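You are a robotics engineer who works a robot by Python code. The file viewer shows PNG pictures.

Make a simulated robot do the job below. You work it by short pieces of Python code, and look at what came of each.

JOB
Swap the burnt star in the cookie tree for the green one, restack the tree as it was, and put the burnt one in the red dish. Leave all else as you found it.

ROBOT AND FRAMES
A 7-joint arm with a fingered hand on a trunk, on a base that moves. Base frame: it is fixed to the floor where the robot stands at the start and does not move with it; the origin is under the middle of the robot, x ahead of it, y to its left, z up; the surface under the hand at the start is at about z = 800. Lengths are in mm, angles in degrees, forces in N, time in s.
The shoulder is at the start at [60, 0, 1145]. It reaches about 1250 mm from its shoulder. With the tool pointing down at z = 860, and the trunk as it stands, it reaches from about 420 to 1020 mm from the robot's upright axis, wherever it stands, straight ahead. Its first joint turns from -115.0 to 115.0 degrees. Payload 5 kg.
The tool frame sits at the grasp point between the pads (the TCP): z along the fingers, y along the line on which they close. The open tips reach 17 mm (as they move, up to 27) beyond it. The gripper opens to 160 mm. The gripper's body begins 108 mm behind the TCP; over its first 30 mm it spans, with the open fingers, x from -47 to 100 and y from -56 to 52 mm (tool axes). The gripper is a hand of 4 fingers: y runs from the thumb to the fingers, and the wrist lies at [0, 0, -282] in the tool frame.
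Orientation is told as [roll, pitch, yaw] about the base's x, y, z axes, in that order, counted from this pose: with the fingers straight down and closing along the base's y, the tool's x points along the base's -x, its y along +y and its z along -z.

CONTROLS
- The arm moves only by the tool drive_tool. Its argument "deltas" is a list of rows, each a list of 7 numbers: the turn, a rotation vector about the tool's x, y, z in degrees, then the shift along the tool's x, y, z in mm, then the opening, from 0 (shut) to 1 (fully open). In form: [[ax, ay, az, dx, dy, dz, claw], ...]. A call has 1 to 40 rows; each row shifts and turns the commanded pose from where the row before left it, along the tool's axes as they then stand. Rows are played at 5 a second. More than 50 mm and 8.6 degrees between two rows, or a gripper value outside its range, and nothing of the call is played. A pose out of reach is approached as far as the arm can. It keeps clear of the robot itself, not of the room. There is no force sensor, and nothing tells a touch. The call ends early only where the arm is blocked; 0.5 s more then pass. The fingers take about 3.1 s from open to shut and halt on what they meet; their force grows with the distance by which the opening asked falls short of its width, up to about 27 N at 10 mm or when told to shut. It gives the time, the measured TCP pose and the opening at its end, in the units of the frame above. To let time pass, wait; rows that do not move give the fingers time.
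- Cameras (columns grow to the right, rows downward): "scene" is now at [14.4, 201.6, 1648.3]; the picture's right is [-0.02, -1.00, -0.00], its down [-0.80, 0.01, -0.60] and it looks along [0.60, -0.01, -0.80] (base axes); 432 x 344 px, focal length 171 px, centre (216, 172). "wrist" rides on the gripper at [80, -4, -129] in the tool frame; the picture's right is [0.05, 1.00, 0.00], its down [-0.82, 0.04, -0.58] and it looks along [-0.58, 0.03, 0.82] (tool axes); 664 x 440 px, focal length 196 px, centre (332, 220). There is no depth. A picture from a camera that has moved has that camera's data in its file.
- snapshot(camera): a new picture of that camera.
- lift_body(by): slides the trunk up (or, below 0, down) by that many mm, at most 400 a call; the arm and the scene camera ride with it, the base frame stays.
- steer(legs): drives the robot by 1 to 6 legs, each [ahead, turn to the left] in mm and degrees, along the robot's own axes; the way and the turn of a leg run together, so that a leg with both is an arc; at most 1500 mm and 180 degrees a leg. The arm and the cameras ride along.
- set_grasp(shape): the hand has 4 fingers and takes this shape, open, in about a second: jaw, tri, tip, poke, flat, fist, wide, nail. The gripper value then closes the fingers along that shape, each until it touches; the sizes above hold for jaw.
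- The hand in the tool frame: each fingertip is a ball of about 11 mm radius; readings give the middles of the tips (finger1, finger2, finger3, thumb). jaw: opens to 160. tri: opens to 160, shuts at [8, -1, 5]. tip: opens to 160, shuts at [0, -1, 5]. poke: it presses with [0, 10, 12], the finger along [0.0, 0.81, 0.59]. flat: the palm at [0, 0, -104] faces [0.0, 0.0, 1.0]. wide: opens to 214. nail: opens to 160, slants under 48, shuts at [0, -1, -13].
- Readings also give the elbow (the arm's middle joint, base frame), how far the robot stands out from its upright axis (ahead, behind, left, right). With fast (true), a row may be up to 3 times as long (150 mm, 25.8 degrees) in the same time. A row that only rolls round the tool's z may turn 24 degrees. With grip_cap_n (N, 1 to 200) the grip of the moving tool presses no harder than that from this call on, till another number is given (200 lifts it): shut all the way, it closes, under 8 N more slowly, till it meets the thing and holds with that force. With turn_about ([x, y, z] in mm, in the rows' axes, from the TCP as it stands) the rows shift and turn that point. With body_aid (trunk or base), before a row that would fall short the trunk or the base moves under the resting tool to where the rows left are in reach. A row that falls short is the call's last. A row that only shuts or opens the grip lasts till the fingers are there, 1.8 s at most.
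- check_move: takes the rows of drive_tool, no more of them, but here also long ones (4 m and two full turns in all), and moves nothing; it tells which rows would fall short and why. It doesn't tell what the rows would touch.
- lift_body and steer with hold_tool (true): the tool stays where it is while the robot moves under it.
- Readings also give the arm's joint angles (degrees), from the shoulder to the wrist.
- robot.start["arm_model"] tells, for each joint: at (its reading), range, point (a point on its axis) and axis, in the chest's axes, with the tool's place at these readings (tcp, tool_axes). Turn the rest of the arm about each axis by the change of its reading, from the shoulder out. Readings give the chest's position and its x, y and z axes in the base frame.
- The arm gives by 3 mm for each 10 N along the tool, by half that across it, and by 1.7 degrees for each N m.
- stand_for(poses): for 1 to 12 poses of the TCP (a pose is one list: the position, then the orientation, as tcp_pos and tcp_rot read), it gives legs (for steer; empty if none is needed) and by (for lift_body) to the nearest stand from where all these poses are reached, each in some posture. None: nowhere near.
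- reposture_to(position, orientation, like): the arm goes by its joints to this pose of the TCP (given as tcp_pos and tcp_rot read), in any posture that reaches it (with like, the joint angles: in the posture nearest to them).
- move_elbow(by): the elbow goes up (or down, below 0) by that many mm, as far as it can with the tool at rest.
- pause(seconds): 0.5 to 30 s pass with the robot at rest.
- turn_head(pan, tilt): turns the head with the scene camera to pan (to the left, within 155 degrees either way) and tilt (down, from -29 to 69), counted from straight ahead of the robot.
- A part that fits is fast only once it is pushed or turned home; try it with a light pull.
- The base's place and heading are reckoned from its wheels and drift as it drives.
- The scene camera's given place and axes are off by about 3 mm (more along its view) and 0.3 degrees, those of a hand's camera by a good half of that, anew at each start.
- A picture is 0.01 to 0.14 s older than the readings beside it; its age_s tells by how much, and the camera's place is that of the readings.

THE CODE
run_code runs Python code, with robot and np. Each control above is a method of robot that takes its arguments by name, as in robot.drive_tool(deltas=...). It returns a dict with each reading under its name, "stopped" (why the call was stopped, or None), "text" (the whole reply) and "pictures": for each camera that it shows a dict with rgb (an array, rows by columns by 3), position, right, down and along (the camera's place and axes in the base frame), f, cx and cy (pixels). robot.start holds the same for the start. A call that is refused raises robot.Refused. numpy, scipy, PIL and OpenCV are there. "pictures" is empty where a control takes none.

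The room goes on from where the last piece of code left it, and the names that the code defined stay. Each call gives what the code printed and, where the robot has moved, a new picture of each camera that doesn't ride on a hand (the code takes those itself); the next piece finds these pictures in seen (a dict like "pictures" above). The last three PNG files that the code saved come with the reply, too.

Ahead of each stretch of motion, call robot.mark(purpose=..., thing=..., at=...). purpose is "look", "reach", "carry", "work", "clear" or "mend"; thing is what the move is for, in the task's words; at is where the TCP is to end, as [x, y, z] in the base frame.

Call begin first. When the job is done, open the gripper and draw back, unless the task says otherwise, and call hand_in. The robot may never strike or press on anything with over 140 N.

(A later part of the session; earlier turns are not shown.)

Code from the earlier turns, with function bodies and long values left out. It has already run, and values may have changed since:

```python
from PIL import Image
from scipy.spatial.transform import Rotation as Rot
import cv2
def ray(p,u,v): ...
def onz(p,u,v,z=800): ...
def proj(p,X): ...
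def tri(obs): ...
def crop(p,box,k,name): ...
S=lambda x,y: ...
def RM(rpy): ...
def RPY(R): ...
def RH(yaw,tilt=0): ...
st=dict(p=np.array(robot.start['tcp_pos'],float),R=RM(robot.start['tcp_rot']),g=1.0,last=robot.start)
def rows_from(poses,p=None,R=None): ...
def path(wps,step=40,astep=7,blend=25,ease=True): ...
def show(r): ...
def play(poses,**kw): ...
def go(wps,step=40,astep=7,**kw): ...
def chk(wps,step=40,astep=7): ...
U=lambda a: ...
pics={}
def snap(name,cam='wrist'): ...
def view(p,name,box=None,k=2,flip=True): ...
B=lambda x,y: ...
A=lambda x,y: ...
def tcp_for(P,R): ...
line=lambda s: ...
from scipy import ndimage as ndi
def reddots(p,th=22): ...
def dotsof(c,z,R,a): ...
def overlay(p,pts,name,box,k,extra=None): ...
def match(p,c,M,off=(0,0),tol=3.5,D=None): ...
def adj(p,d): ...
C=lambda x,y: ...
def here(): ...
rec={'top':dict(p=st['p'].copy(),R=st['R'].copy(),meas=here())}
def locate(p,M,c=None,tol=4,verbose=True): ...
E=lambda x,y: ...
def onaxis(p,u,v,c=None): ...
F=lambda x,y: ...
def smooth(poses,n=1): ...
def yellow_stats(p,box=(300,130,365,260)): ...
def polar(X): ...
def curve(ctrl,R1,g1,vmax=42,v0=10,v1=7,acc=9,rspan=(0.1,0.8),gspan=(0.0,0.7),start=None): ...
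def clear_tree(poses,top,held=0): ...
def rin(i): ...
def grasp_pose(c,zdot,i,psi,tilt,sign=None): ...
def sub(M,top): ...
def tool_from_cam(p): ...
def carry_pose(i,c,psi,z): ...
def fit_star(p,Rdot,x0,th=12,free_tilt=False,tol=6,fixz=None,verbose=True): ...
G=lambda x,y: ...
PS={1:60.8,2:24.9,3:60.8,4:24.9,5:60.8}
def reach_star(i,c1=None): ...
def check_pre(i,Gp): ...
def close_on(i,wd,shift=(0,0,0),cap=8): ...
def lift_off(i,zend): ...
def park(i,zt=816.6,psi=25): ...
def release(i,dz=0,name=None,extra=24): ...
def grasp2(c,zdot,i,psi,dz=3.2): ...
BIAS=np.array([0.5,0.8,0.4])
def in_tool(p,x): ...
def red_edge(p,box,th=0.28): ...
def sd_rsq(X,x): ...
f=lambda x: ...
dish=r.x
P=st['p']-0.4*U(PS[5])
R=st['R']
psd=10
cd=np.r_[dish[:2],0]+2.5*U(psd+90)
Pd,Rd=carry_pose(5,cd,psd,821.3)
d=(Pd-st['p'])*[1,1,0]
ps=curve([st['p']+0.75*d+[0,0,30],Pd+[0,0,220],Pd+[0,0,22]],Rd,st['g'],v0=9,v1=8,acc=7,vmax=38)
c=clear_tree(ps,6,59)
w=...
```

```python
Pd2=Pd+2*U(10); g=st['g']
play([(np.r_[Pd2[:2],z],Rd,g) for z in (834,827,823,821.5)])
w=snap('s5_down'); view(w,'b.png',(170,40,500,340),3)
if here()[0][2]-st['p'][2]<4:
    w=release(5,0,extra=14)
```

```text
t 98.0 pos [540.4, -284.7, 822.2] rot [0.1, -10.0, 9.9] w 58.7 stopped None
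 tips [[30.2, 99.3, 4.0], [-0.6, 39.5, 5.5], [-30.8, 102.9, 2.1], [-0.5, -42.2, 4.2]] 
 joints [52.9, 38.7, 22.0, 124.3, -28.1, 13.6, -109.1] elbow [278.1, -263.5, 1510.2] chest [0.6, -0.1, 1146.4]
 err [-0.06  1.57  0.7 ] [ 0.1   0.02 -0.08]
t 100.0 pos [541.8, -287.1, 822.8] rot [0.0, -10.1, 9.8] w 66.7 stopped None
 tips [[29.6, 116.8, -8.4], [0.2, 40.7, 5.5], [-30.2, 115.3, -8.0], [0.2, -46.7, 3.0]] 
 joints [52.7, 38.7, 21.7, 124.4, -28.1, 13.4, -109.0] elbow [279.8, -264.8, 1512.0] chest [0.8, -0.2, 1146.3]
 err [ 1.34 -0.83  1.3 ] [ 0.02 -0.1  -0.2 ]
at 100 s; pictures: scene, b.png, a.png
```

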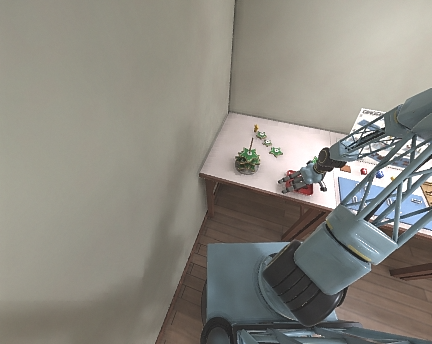

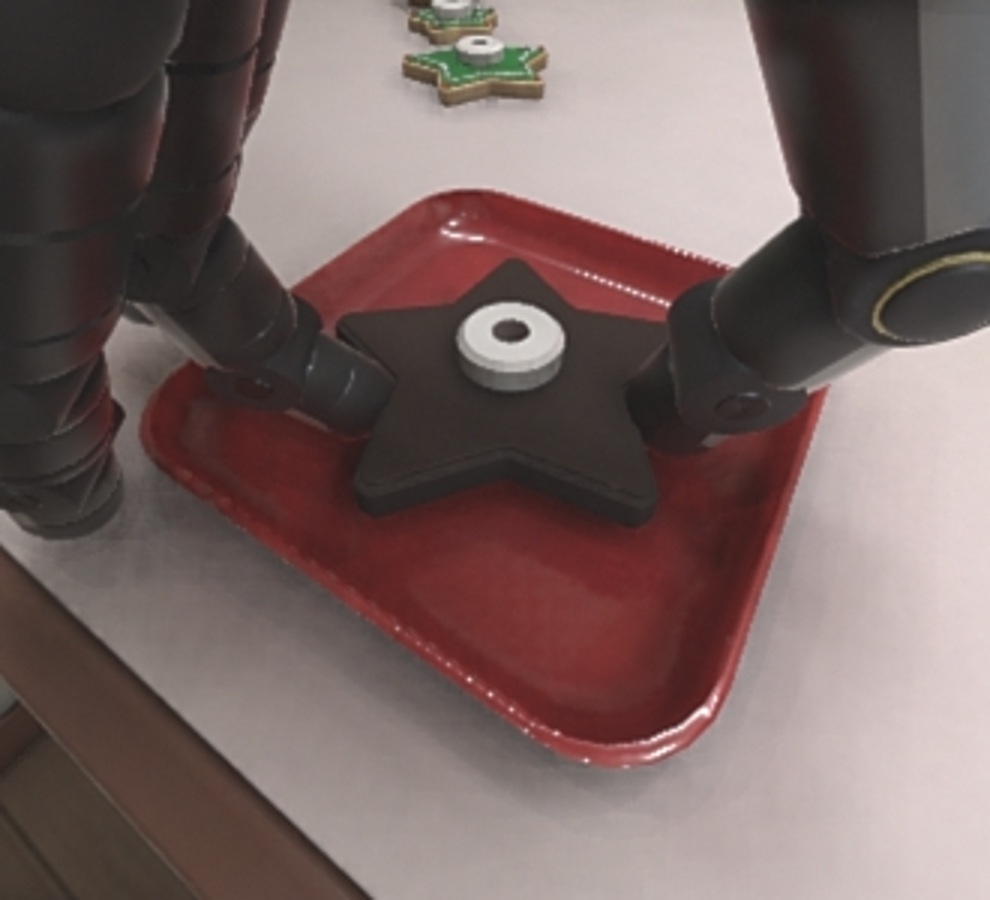

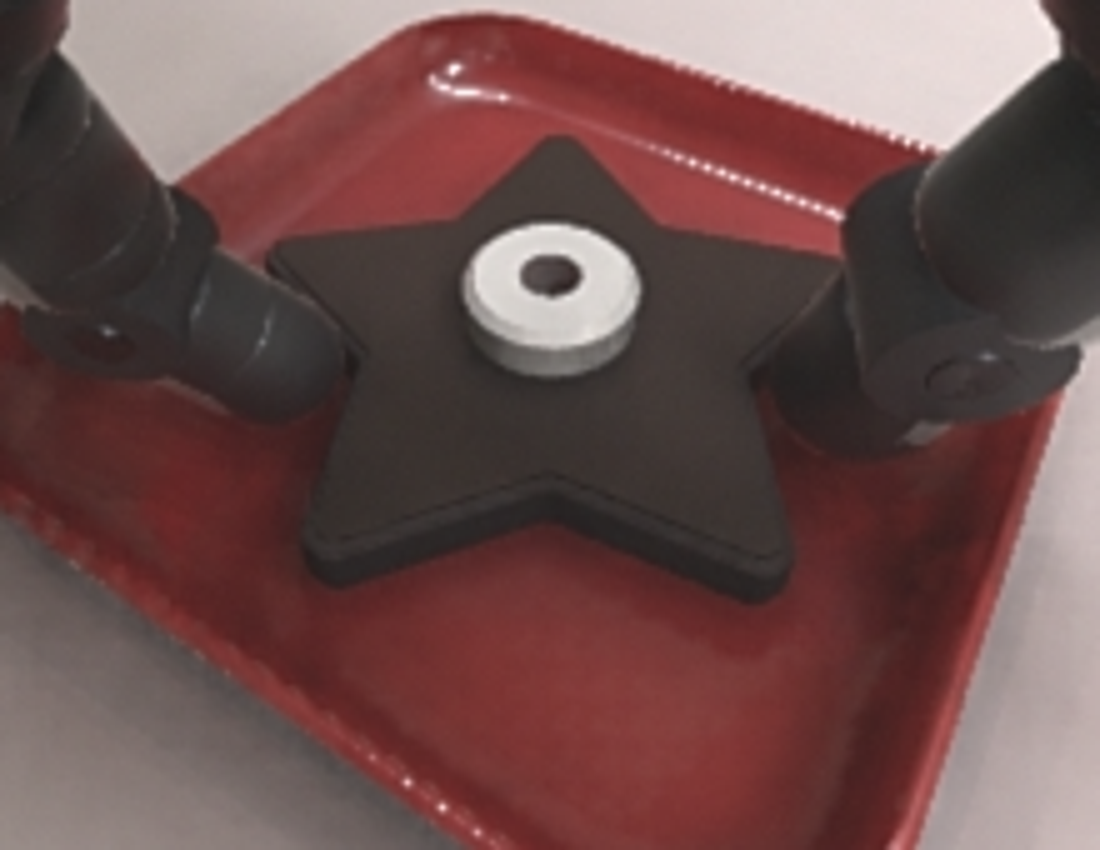

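```python
def ring_fit(p,guess,zfix=None,show_=None):
    """centre of a white spacer's top hole: ray through the dark spot; range from the ring's width"""
    u,v=proj(p,guess); k=8; r=34; x0,y0=int(u)-r,int(v)-r
    a=cv2.resize(p['rgb'][y0:y0+2*r,x0:x0+2*r].astype(np.float32),None,fx=k,fy=k,interpolation=cv2.INTER_CUBIC)
    mn=a.min(2); gray=(a.max(2)-mn)<0.16*a.max(2)
    hi=np.percentile(mn[r*k-10*k:r*k+10*k,r*k-14*k:r*k+14*k],80)
    m=((mn>0.80*hi)&gray).astype(np.uint8)
    n,lab,stt,cen=cv2.connectedComponentsWithStats(m)
    j=min([j for j in range(1,n) if stt[j,4]>3000],key=lambda j:np.linalg.norm(cen[j]-r*k)); m=(lab==j)
    full=ndi.binary_fill_holes(m); hole=full&~m
    l,nn=ndi.label(hole); hole=l==1+np.argmax(ndi.sum(hole,l,range(1,nn+1)))
    cy,cx=ndi.center_of_mass(hole); uv=(x0+(cx+.5)/k,y0+(cy+.5)/k)
    wpx=full.sum(1).max()/k
    if show_:
        im=np.clip(a,0,255).astype(np.uint8); 
        for mm in(full,hole): cv2.drawContours(im,cv2.findContours(mm.astype(np.uint8),cv2.RETR_EXTERNAL,cv2.CHAIN_APPROX_NONE)[0],-1,(255,0,255),1)
        Image.fromarray(im).rotate(180).save(show_)
    return uv,wpx
pd_,pr=pics['s5_down'],pics['s5_rel']
uv0,w0_=ring_fit(pd_,np.r_[cd[:2]+2*U(10)[:2],829],show_='b.png'); uv1,w1_=ring_fit(pr,np.r_[cd[:2]+2*U(10)[:2],825],show_='a.png'); print(uv0,w0_,uv1,w1_)
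# held height: spacer top was 9.0 above the burnt star's dot level on the rod
print('on rod',onaxis(pics['s5_pre'],440-552/5,280-257/5,np.array([699.8,0,0])),tool_from_cam(pics['s5_pre'])[0],tool_from_cam(pics['s5_grip'])[0],tool_from_cam(pd_)[0],tool_from_cam(pr)[0])
X0=onz(pd_,*uv0,tool_from_cam(pd_)[0][2]+6.5); X1=onaxis(pr,*uv1,X0); print(X0,X1)
for k,i in(('s4_rel',4),('s3_rel',3),('s2_rel',2)):
    c=rec[i]['table']; uv,wp=ring_fit(pics[k],c[:3]+[0,0,9]); X=onz(pics[k],*uv,c[2]+9); print(k,X-c[:3],wp*((X-pics[k]['position'])@pics[k]['along'])/196.4)
print('width at X1',w1_*((X1-pr['position'])@pr['along'])/196.4)
```

```text
(np.float64(329.6836224302496), np.float64(229.59960077092512)) 33.125 (np.float64(329.73895309313394), np.float64(224.80723147518694)) 32.75
on rod [701.06  -0.71 939.49] [693.5  -11.46 931.48] [694.23 -12.44 931.72] [ 539.73 -285.19  824.35] [ 540.48 -284.52  823.81]
[ 555.57 -283.31  830.85] [ 555.48 -282.89  825.87]
s4_rel [0.16 0.58 9.  ] 28.03695653118
s3_rel [ 0.03 -0.08  9.  ] 27.6216607610846
s2_rel [-0.25  1.69  9.  ] 26.881281355141706
width at X1 26.556100505147278
at 100 s; pictures: b.png, a.png
```

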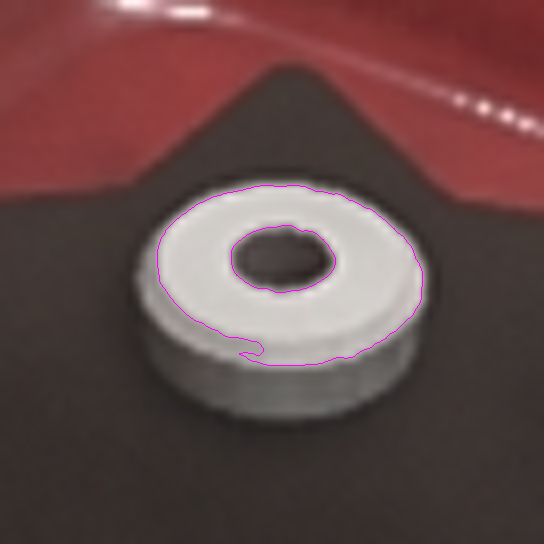

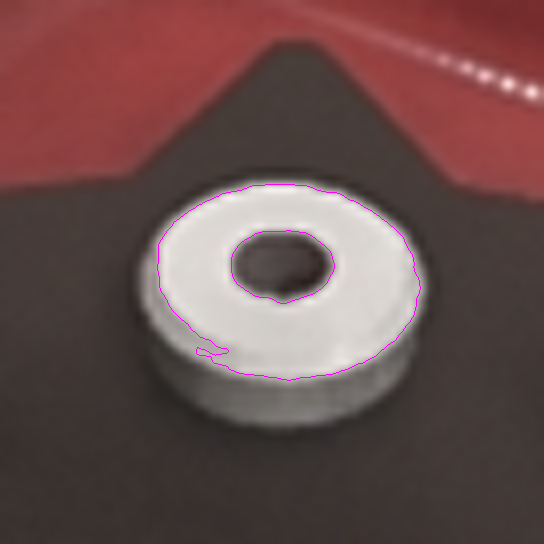

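```python
Sp=np.array([555.5,-283.0,0]); pss=-26; Rs=RH(pss,0)
Gs=Sp+[0,0,833.5]+0.8*U(pss+90)-BIAS*[1,1,0]
robot.mark(purpose='reach',thing='white spacer on the burnt star',at=list(map(float,Gs)))
P=st['p'].copy(); R=st['R']; g0=st['g']
def sl(Ra,Rb,t): return Ra@Rot.from_rotvec(Rot.from_matrix(Ra.T@Rb).as_rotvec()*t).as_matrix()
ps=[(P+[0,0,8],R,g0),(P+[1,0,18],sl(R,Rs,0.08),g0)]
for t,z,gw in[(0.28,846,66),(0.5,848,60),(0.72,847,54),(0.92,843,48),(1,838,44),(1,833.5,44)]:
    ps.append((np.r_[P[:2]+(Gs-P)[:2]*t,z],sl(R,Rs,t),gw/160))
play(ps); w=snap('sp_pre'); view(w,'a.png',(220,110,440,280),5)
uv,wp=ring_fit(w,np.r_[Sp[:2],826]); X=onz(w,*uv,825.9); print(X,in_tool(w,X),uv)
P_,R_=tool_from_cam(w); print(proj(w,P_+np.array(st['last']['fingertips'])@R_.T))
```

```text
t 102.1 pos [554.7, -283.7, 833.8] rot [0.1, -0.1, -25.8] w 44.1 stopped None
 tips [[30.1, 122.1, -11.6], [0.3, 30.9, 6.0], [-30.2, 123.6, -15.5], [0.3, -34.9, 4.1]] 
 joints [38.7, 38.0, 10.9, 117.8, -15.7, 25.4, -80.0] elbow [330.6, -210.1, 1511.6] chest [0.8, -0.2, 1146.4]
 err [-0.65 -0.62  0.3 ] [ 0.05 -0.13  0.2 ]
[ 555.3  -283.36  825.9 ] [-0.41 -2.11  9.17] (np.float64(329.2152169585987), np.float64(203.59658638535032))
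[[522.96 187.81]
 [370.81 206.73]
 [482.86 258.03]
 [286.91 204.24]]
at 102 s; pictures: scene, a.png
```

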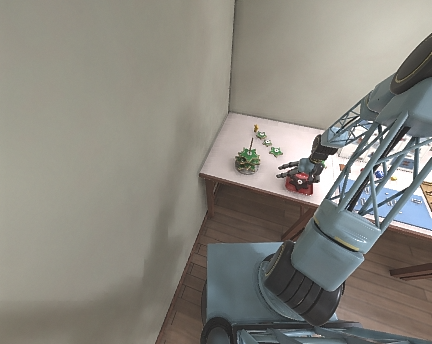

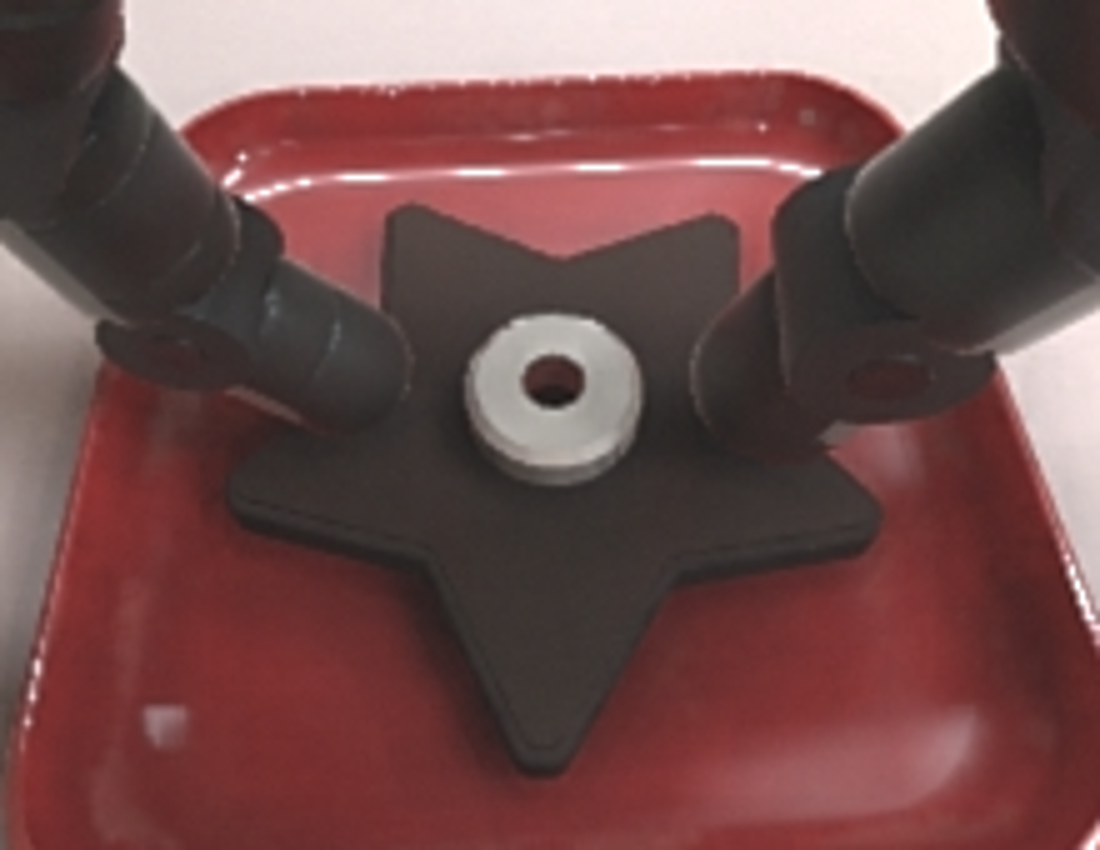

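```python
P=st['p']+[0,0,-2.8]
play([(P,Rs,38/160),(P,Rs,23/160),(P,Rs,23/160)],grip_cap_n=8)
w=snap('sp_grip'); view(w,'a.png',(220,110,440,280),5)
uv,wp=ring_fit(w,np.r_[Sp[:2],826]); X=onz(w,*uv,825.9); print(X,in_tool(w,X),uv)
```

```text
t 103.3 pos [556.7, -283.8, 832.6] rot [-0.2, -0.2, -25.8] w 30.9 stopped None
 tips [[29.8, 108.0, -1.8], [-0.2, 19.3, 4.1], [-30.4, 107.4, -1.5], [0.5, -27.1, 2.7]] 
 joints [38.3, 38.1, 10.5, 117.8, -16.0, 25.3, -79.7] elbow [334.5, -205.9, 1514.1] chest [0.7, -0.2, 1146.3]
 err [ 1.35 -0.72  1.9 ] [-0.27 -0.09  0.2 ]
Traceback (most recent call last):
  File "code50", line 5, in <module>
    uv,wp=ring_fit(w,np.r_[Sp[:2],826]); X=onz(w,*uv,825.9); print(X,in_tool(w,X),uv)
          ~~~~~~~~^^^^^^^^^^^^^^^^^^^^^
  File "code48", line 12, in ring_fit
    l,nn=ndi.label(hole); hole=l==1+np.argmax(ndi.sum(hole,l,range(1,nn+1)))
                                    ~~~~~~~~~^^^^^^^^^^^^^^^^^^^^^^^^^^^^^^^
ValueError: attempt to get argmax of an empty sequence
at 103 s; pictures: scene, a.png
```

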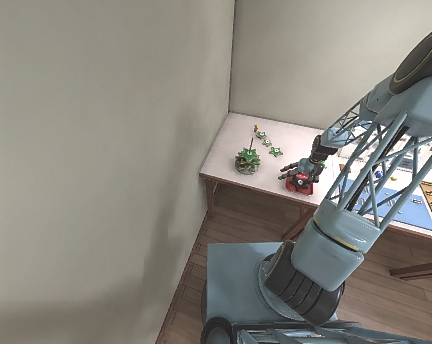

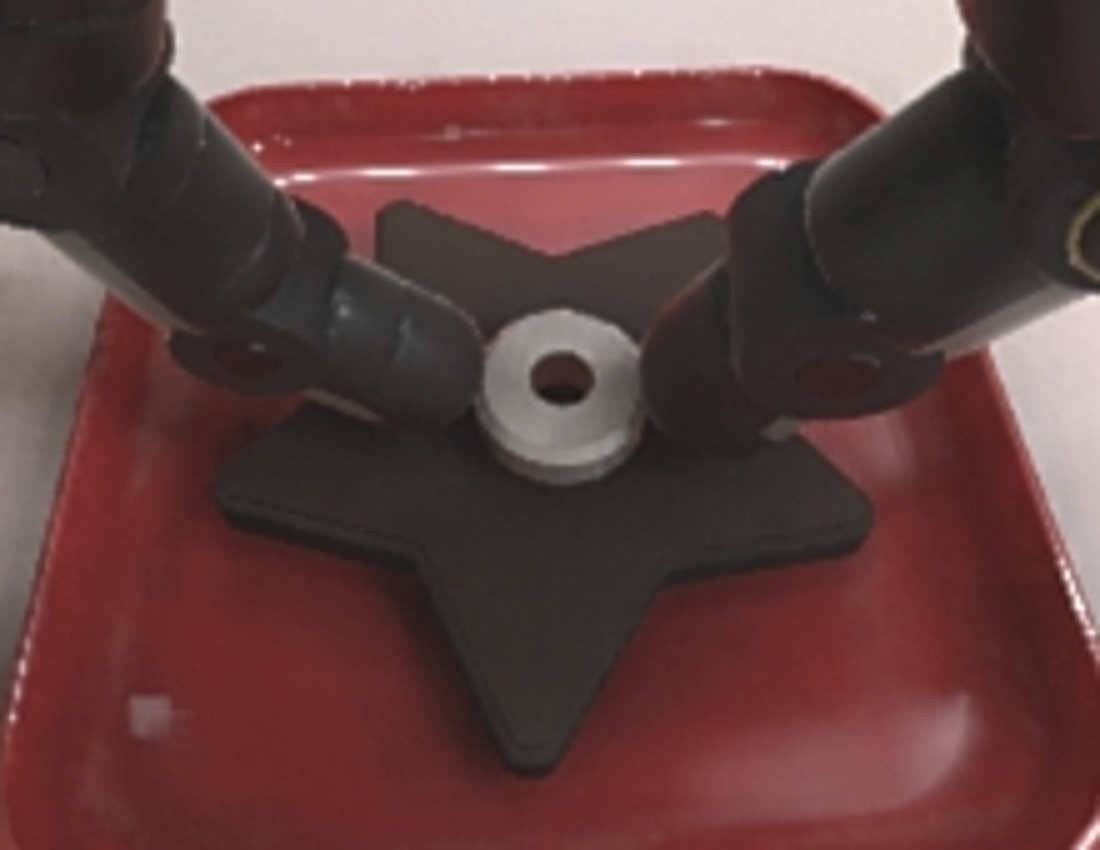

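```python
GC=np.array([706.5,-458.0,0])
robot.mark(purpose='carry',thing='white spacer, onto the green star',at=[706.5,-458,829])
P=st['p'].copy()
play([(P+[0,0,z],Rs,23/160) for z in (2,6,12)])
w=snap('sp_up'); view(w,'a.png',(220,110,440,280),5)
```

```text
t 104.4 pos [555.5, -283.5, 841.7] rot [0.0, -0.1, -25.8] w 21.8 stopped None
 tips [[29.6, 110.7, -4.0], [0.2, 16.5, 4.1], [-30.1, 110.0, -3.9], [-0.2, -22.8, 2.4]] 
 joints [39.0, 37.1, 11.3, 117.9, -15.5, 26.2, -80.2] elbow [327.4, -205.0, 1519.1] chest [1.0, -0.4, 1146.3]
 err [ 0.15 -0.42 -1.  ] [-0.04 -0.09  0.2 ]
at 104 s; pictures: scene, a.png
```

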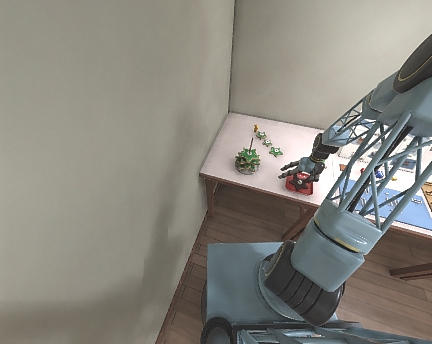

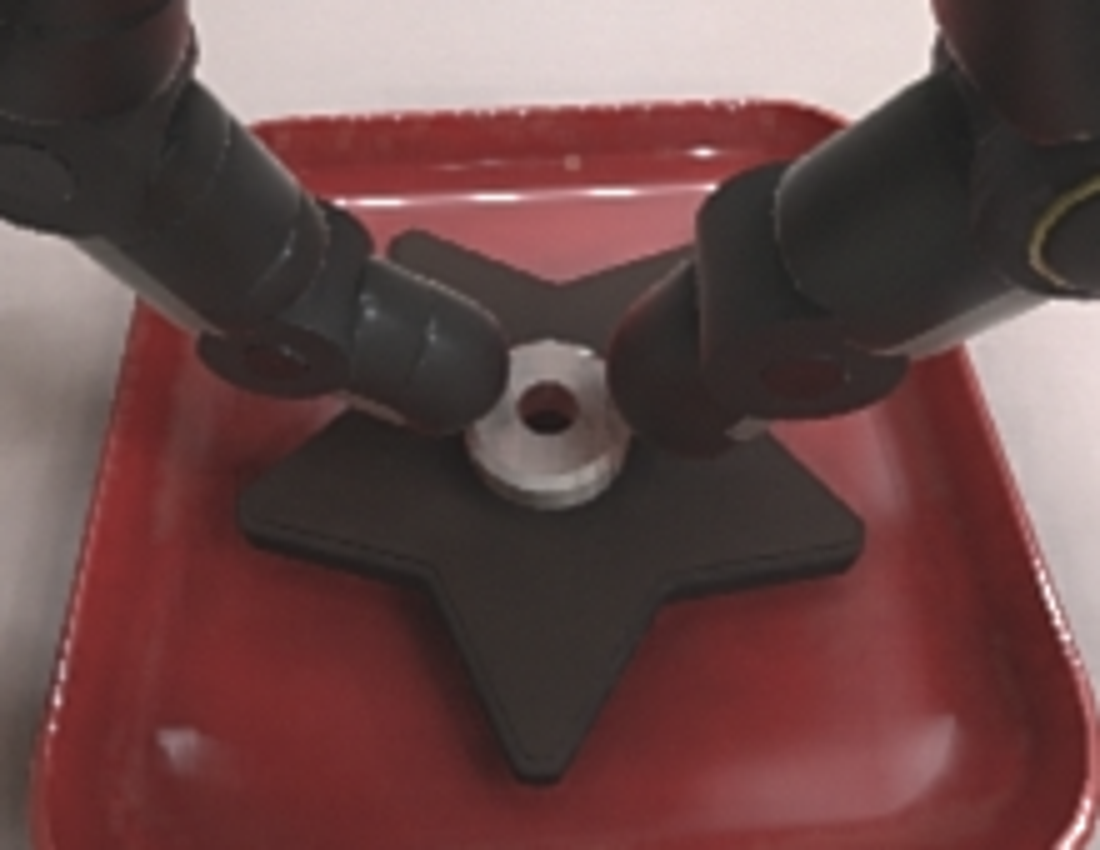

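```python
robot.mark(purpose='mend',thing='white spacer, take it with the nail pinch',at=[555.5,-283.5,856])
P=st['p'].copy()
play([(P+[0,0,z],Rs,gw/160) for z,gw in ((6,30),(13,40))])
r_=robot.set_grasp(shape='nail'); st['last']=r_; st['g']=1.0; show(r_)
play([(st['p'],Rs,40/160),(st['p'],Rs,40/160),(st['p'],Rs,40/160)])
w=snap('nail_open'); view(w,'a.png',(220,110,440,280),5); view(w,'b.png')
```

```text
t 105.4 pos [555.2, -282.6, 855.7] rot [0.0, -0.1, -25.8] w 39.4 stopped None
 tips [[29.6, 121.5, -12.3], [0.2, 29.9, 5.9], [-30.7, 124.8, -15.3], [-0.2, -32.3, 4.1]] 
 joints [39.5, 35.8, 11.9, 118.0, -15.1, 27.5, -80.6] elbow [322.1, -197.9, 1525.4] chest [1.0, -0.3, 1146.3]
 err [-0.15  0.48  0.  ] [-0.04 -0.09  0.2 ]
t 106.3 pos [555.2, -282.6, 855.7] rot [0.0, -0.1, -25.8] w 159.9 stopped None
 tips [[29.6, 121.5, -12.3], [-0.3, 89.2, 6.7], [-30.7, 124.8, -15.3], [-0.5, -88.9, 6.0]] 
 joints [39.5, 35.9, 11.9, 117.9, -15.1, 27.5, -80.6] elbow [322.1, -197.9, 1525.4] chest [0.9, -0.3, 1146.3]
t 110.0 pos [555.2, -282.7, 855.7] rot [0.0, -0.1, -25.8] w 38.8 stopped None
 tips [[29.9, 123.5, -13.2], [0.1, 30.2, -11.1], [-29.7, 121.4, -11.5], [-0.5, -33.2, -13.7]] 
 joints [39.5, 35.9, 11.9, 117.9, -15.1, 27.5, -80.6] elbow [322.1, -197.9, 1525.4] chest [0.9, -0.3, 1146.3]
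 err [-0.15  0.38  0.  ] [-0.04 -0.09  0.2 ]
at 110 s; pictures: scene, a.png, b.png
```

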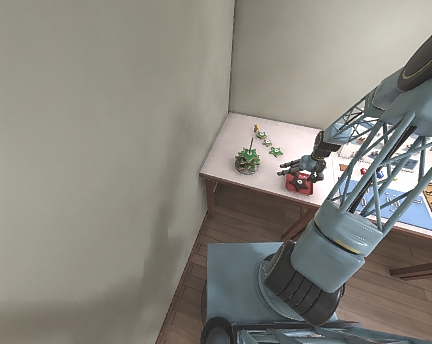

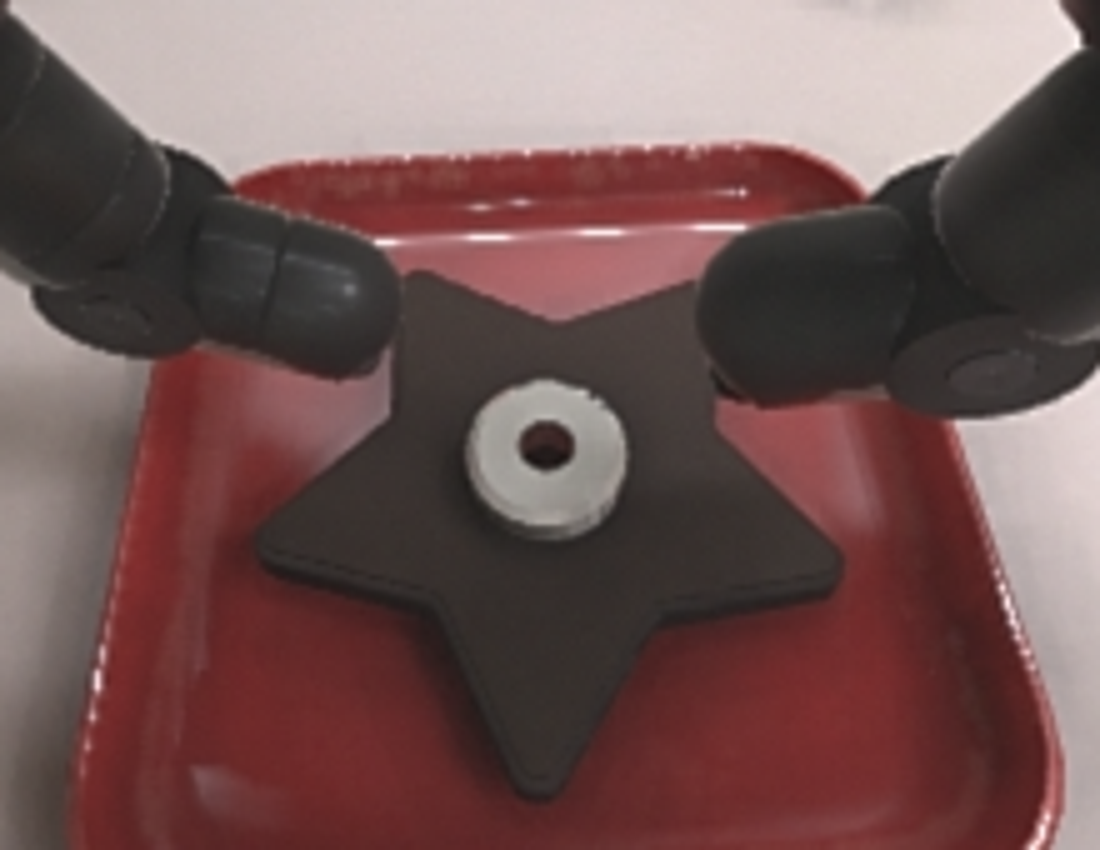

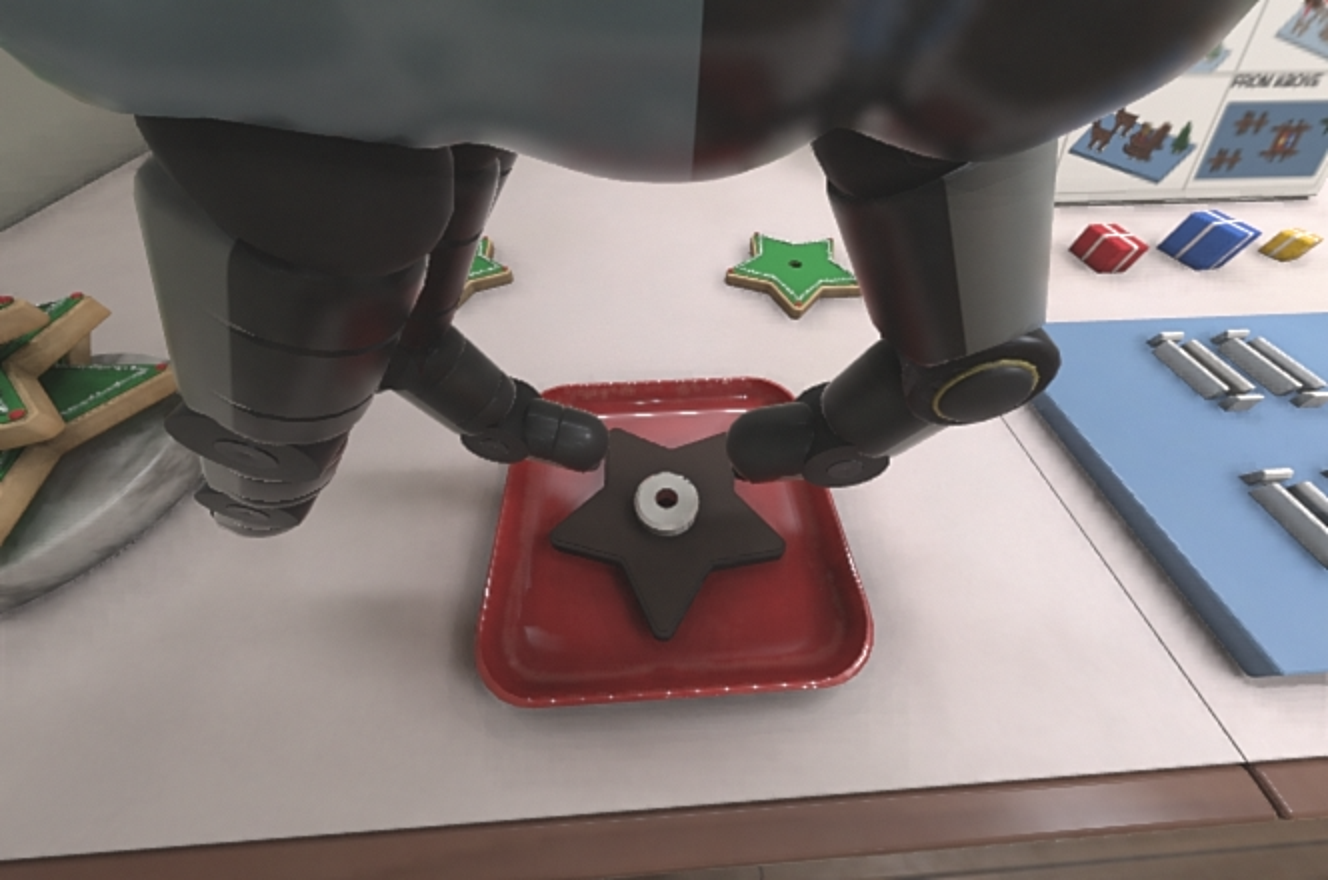

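```python
w=pics['nail_open']
a=w['rgb'].astype(float); a=np.clip((a/255)**0.55*300,0,255).astype(np.uint8); ww=dict(w,rgb=a)
view(ww,'a.png',(340,190,410,250),16); view(ww,'b.png',(240,190,320,250),14)
a=pics['s2_rel']['rgb'].astype(float); a=np.clip((a/255)**0.7*280,0,255).astype(np.uint8); view(dict(w,rgb=a),'c.png',(220,170,440,240),6)
uv,wp=ring_fit(w,np.r_[Sp[:2],826]); X=onz(w,*uv,825.9); print(X,in_tool(w,X),uv)
print(fit_star(w,52,[706.5,-458,813.4,3.5],fixz=813.4,tol=4), onz(w,*F(796,264),812.3))
```

```text
[ 554.73 -282.03  825.9 ] [ 0.47 -1.17 30.21] (np.float64(330.59543031520394), np.float64(190.73499304697157))
n 2 pose [ 707.13 -455.9   813.37    4.54   -0.      0.  ] rms 0.44 sd [0.64 0.43 0.2  0.67 0.01 0.01]
[ 707.13 -455.9   813.37    4.54   -0.      0.  ] [ 708.98 -457.74  812.3 ]
at 110 s; pictures: a.png, b.png, c.png
```

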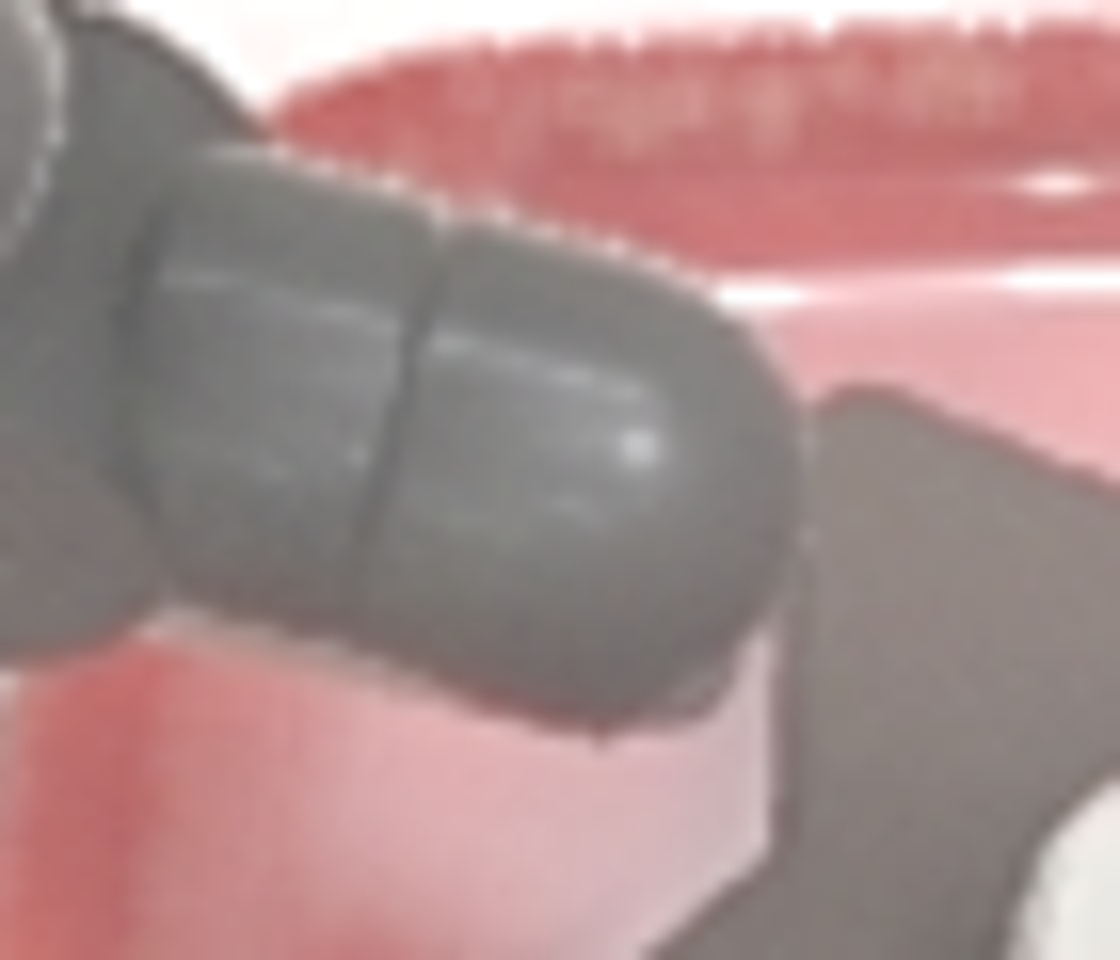

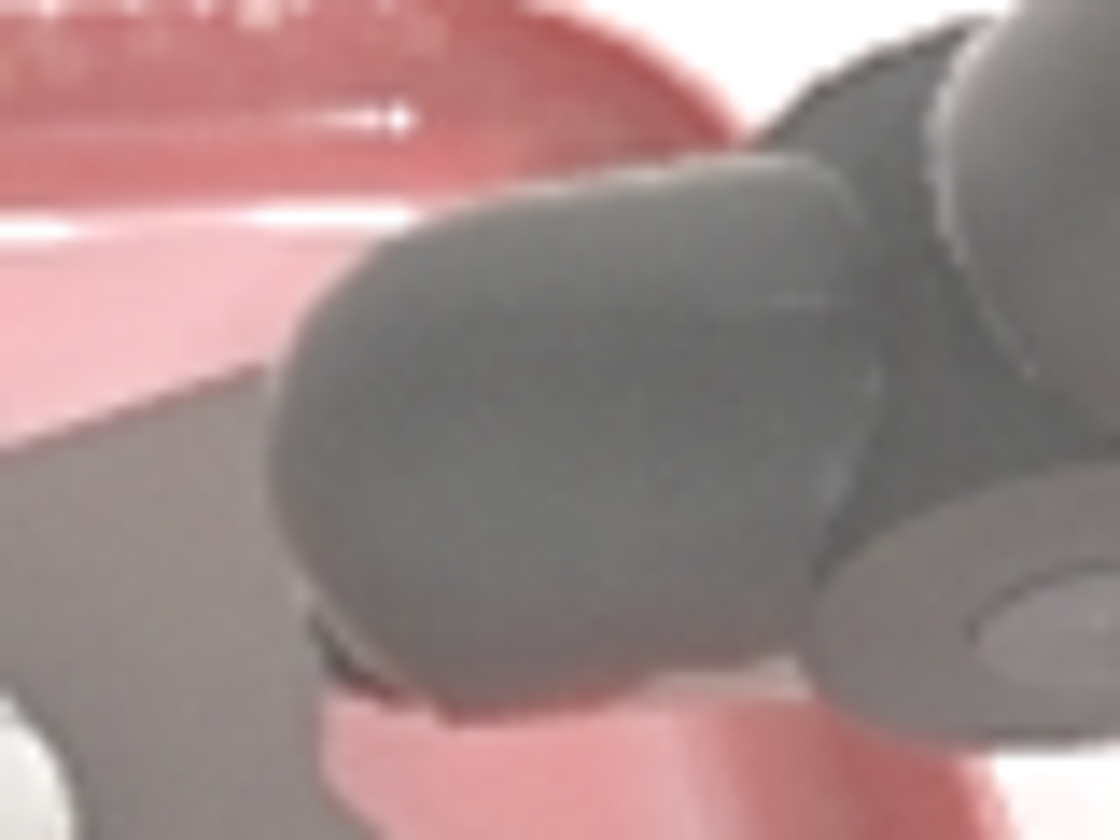

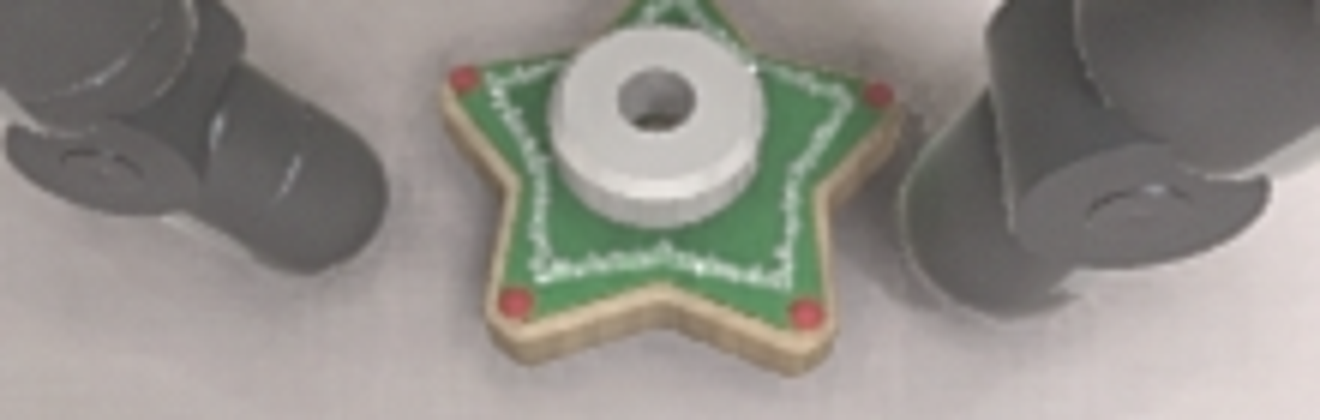

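```python
P=st['p'].copy(); P[:2]+=(-0.4*U(pss))[:2]
robot.mark(purpose='reach',thing='white spacer on the burnt star',at=[555,-282.5,815])
play([(np.r_[P[:2],z],Rs,40/160) for z in (844,830,821,816,813.5)])
w=snap('sp_pre2'); view(w,'a.png',(220,110,440,280),5)
uv,wp=ring_fit(w,np.r_[Sp[:2],826]); X=onz(w,*uv,825.9); print(X,in_tool(w,X),uv)
```

```text
t 111.3 pos [555.8, -283.0, 815.0] rot [0.1, -0.1, -25.8] w 39.8 stopped None
 tips [[29.7, 121.9, -13.4], [-0.8, 30.2, -12.4], [-29.9, 120.8, -11.6], [-0.5, -33.2, -13.7]] 
 joints [38.2, 40.0, 10.2, 117.6, -16.4, 23.6, -79.4] elbow [343.3, -211.1, 1501.6] chest [0.9, -0.2, 1146.4]
 err [ 0.81 -0.09  1.5 ] [ 0.05 -0.13  0.2 ]
[ 555.95 -282.52  825.9 ] [  0.11  -1.63 -10.48] (np.float64(329.6036811586237), np.float64(216.89646999010662))
at 111 s; pictures: scene, a.png
```

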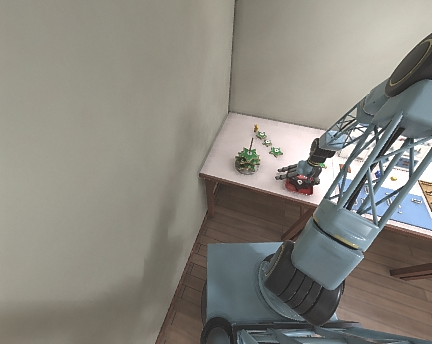

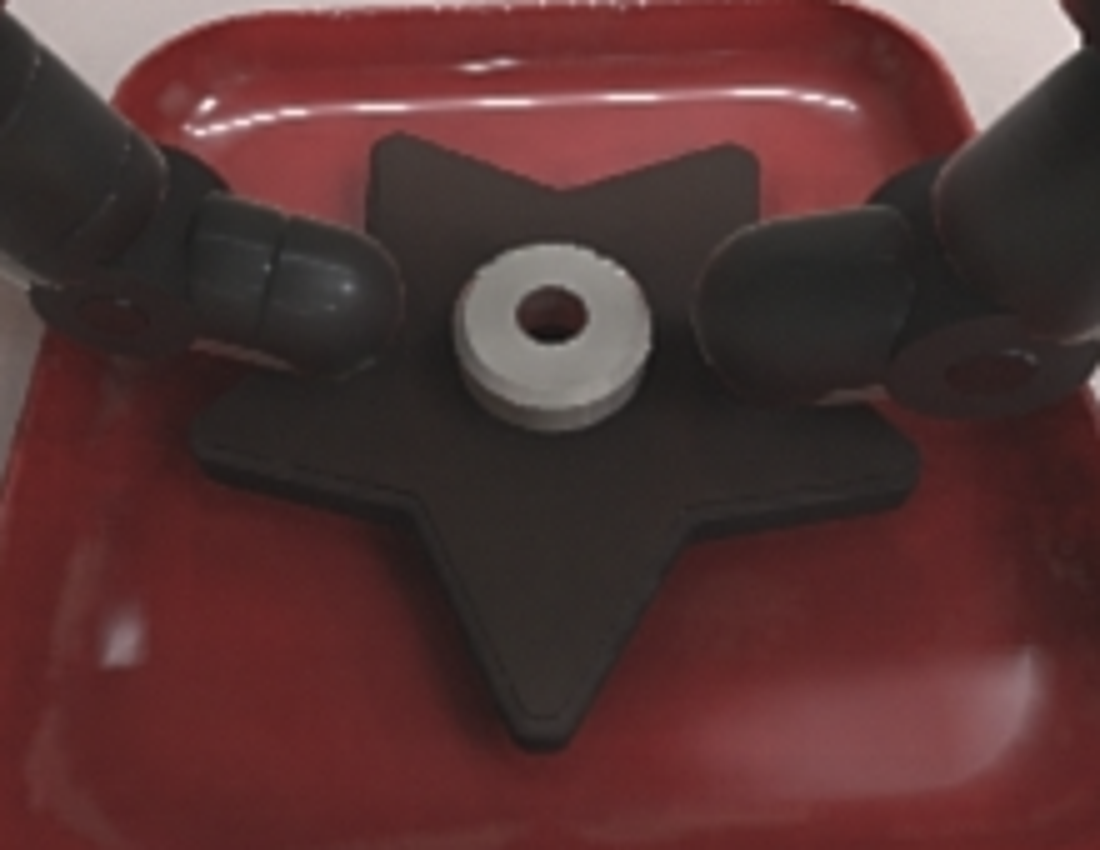

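```python
P=st['p']+[0,0,-0.8]
play([(P,Rs,0.0),(P,Rs,0.0),(P,Rs,0.0)],grip_cap_n=5)
w=snap('sp_grip2'); view(w,'a.png',(220,110,440,280),5)
```

```text
t 112.5 pos [554.7, -282.3, 813.2] rot [0.0, -0.1, -25.8] w 25.5 stopped None
 tips [[29.9, 121.0, -12.4], [1.1, 21.9, -12.2], [-30.5, 120.6, -11.3], [0.2, -26.2, -14.3]] 
 joints [38.1, 40.0, 10.1, 117.7, -16.5, 23.5, -79.3] elbow [343.3, -211.1, 1501.6] chest [0.8, -0.3, 1146.3]
 err [-0.29  0.61  0.5 ] [-0.04 -0.09  0.2 ]
at 112 s; pictures: scene, a.png
```

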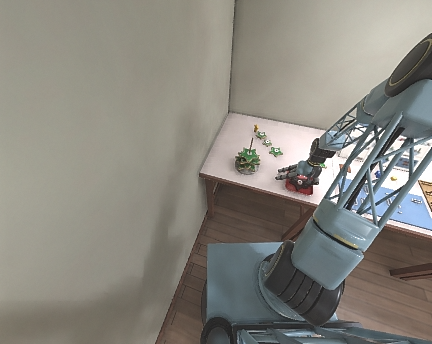

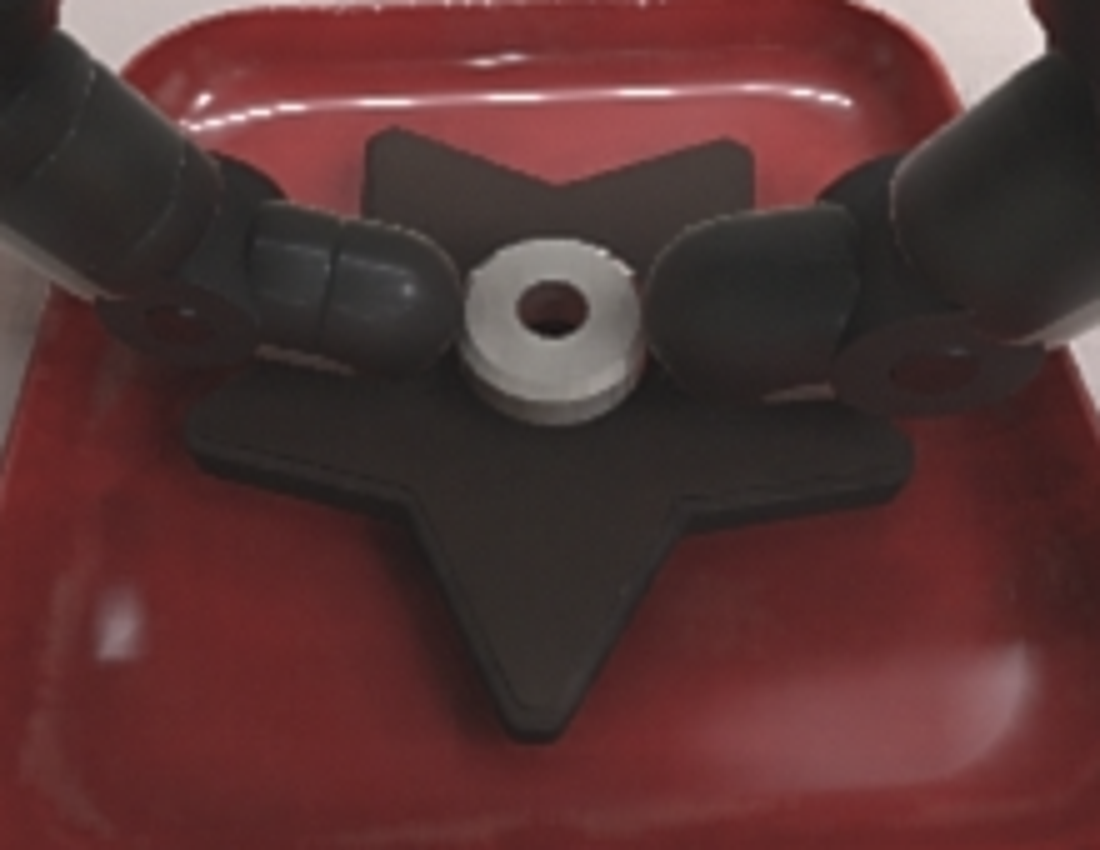

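```python
robot.mark(purpose='carry',thing='white spacer, onto the green star',at=[708,-457,810])
P=st['p'].copy(); rec['sp']=dict(p=P.copy(),meas=here())
play([(P+[0,0,z],Rs,0.0) for z in (4,12,20,28)])
w=snap('sp_up2'); view(w,'a.png',(220,110,440,280),5); view(w,'b.png')
```

```text
t 113.8 pos [555.7, -282.8, 839.8] rot [0.0, -0.1, -25.8] w 22.8 stopped None
 tips [[29.7, 100.8, 2.3], [0.5, 20.5, -11.8], [-30.5, 108.9, -2.3], [0.2, -26.2, -14.3]] 
 joints [39.0, 37.4, 11.4, 117.8, -15.7, 26.1, -79.9] elbow [326.6, -205.4, 1515.1] chest [1.1, -0.4, 1146.3]
 err [ 0.71  0.11 -0.9 ] [-0.04 -0.09  0.2 ]
at 114 s; pictures: scene, a.png, b.png
```

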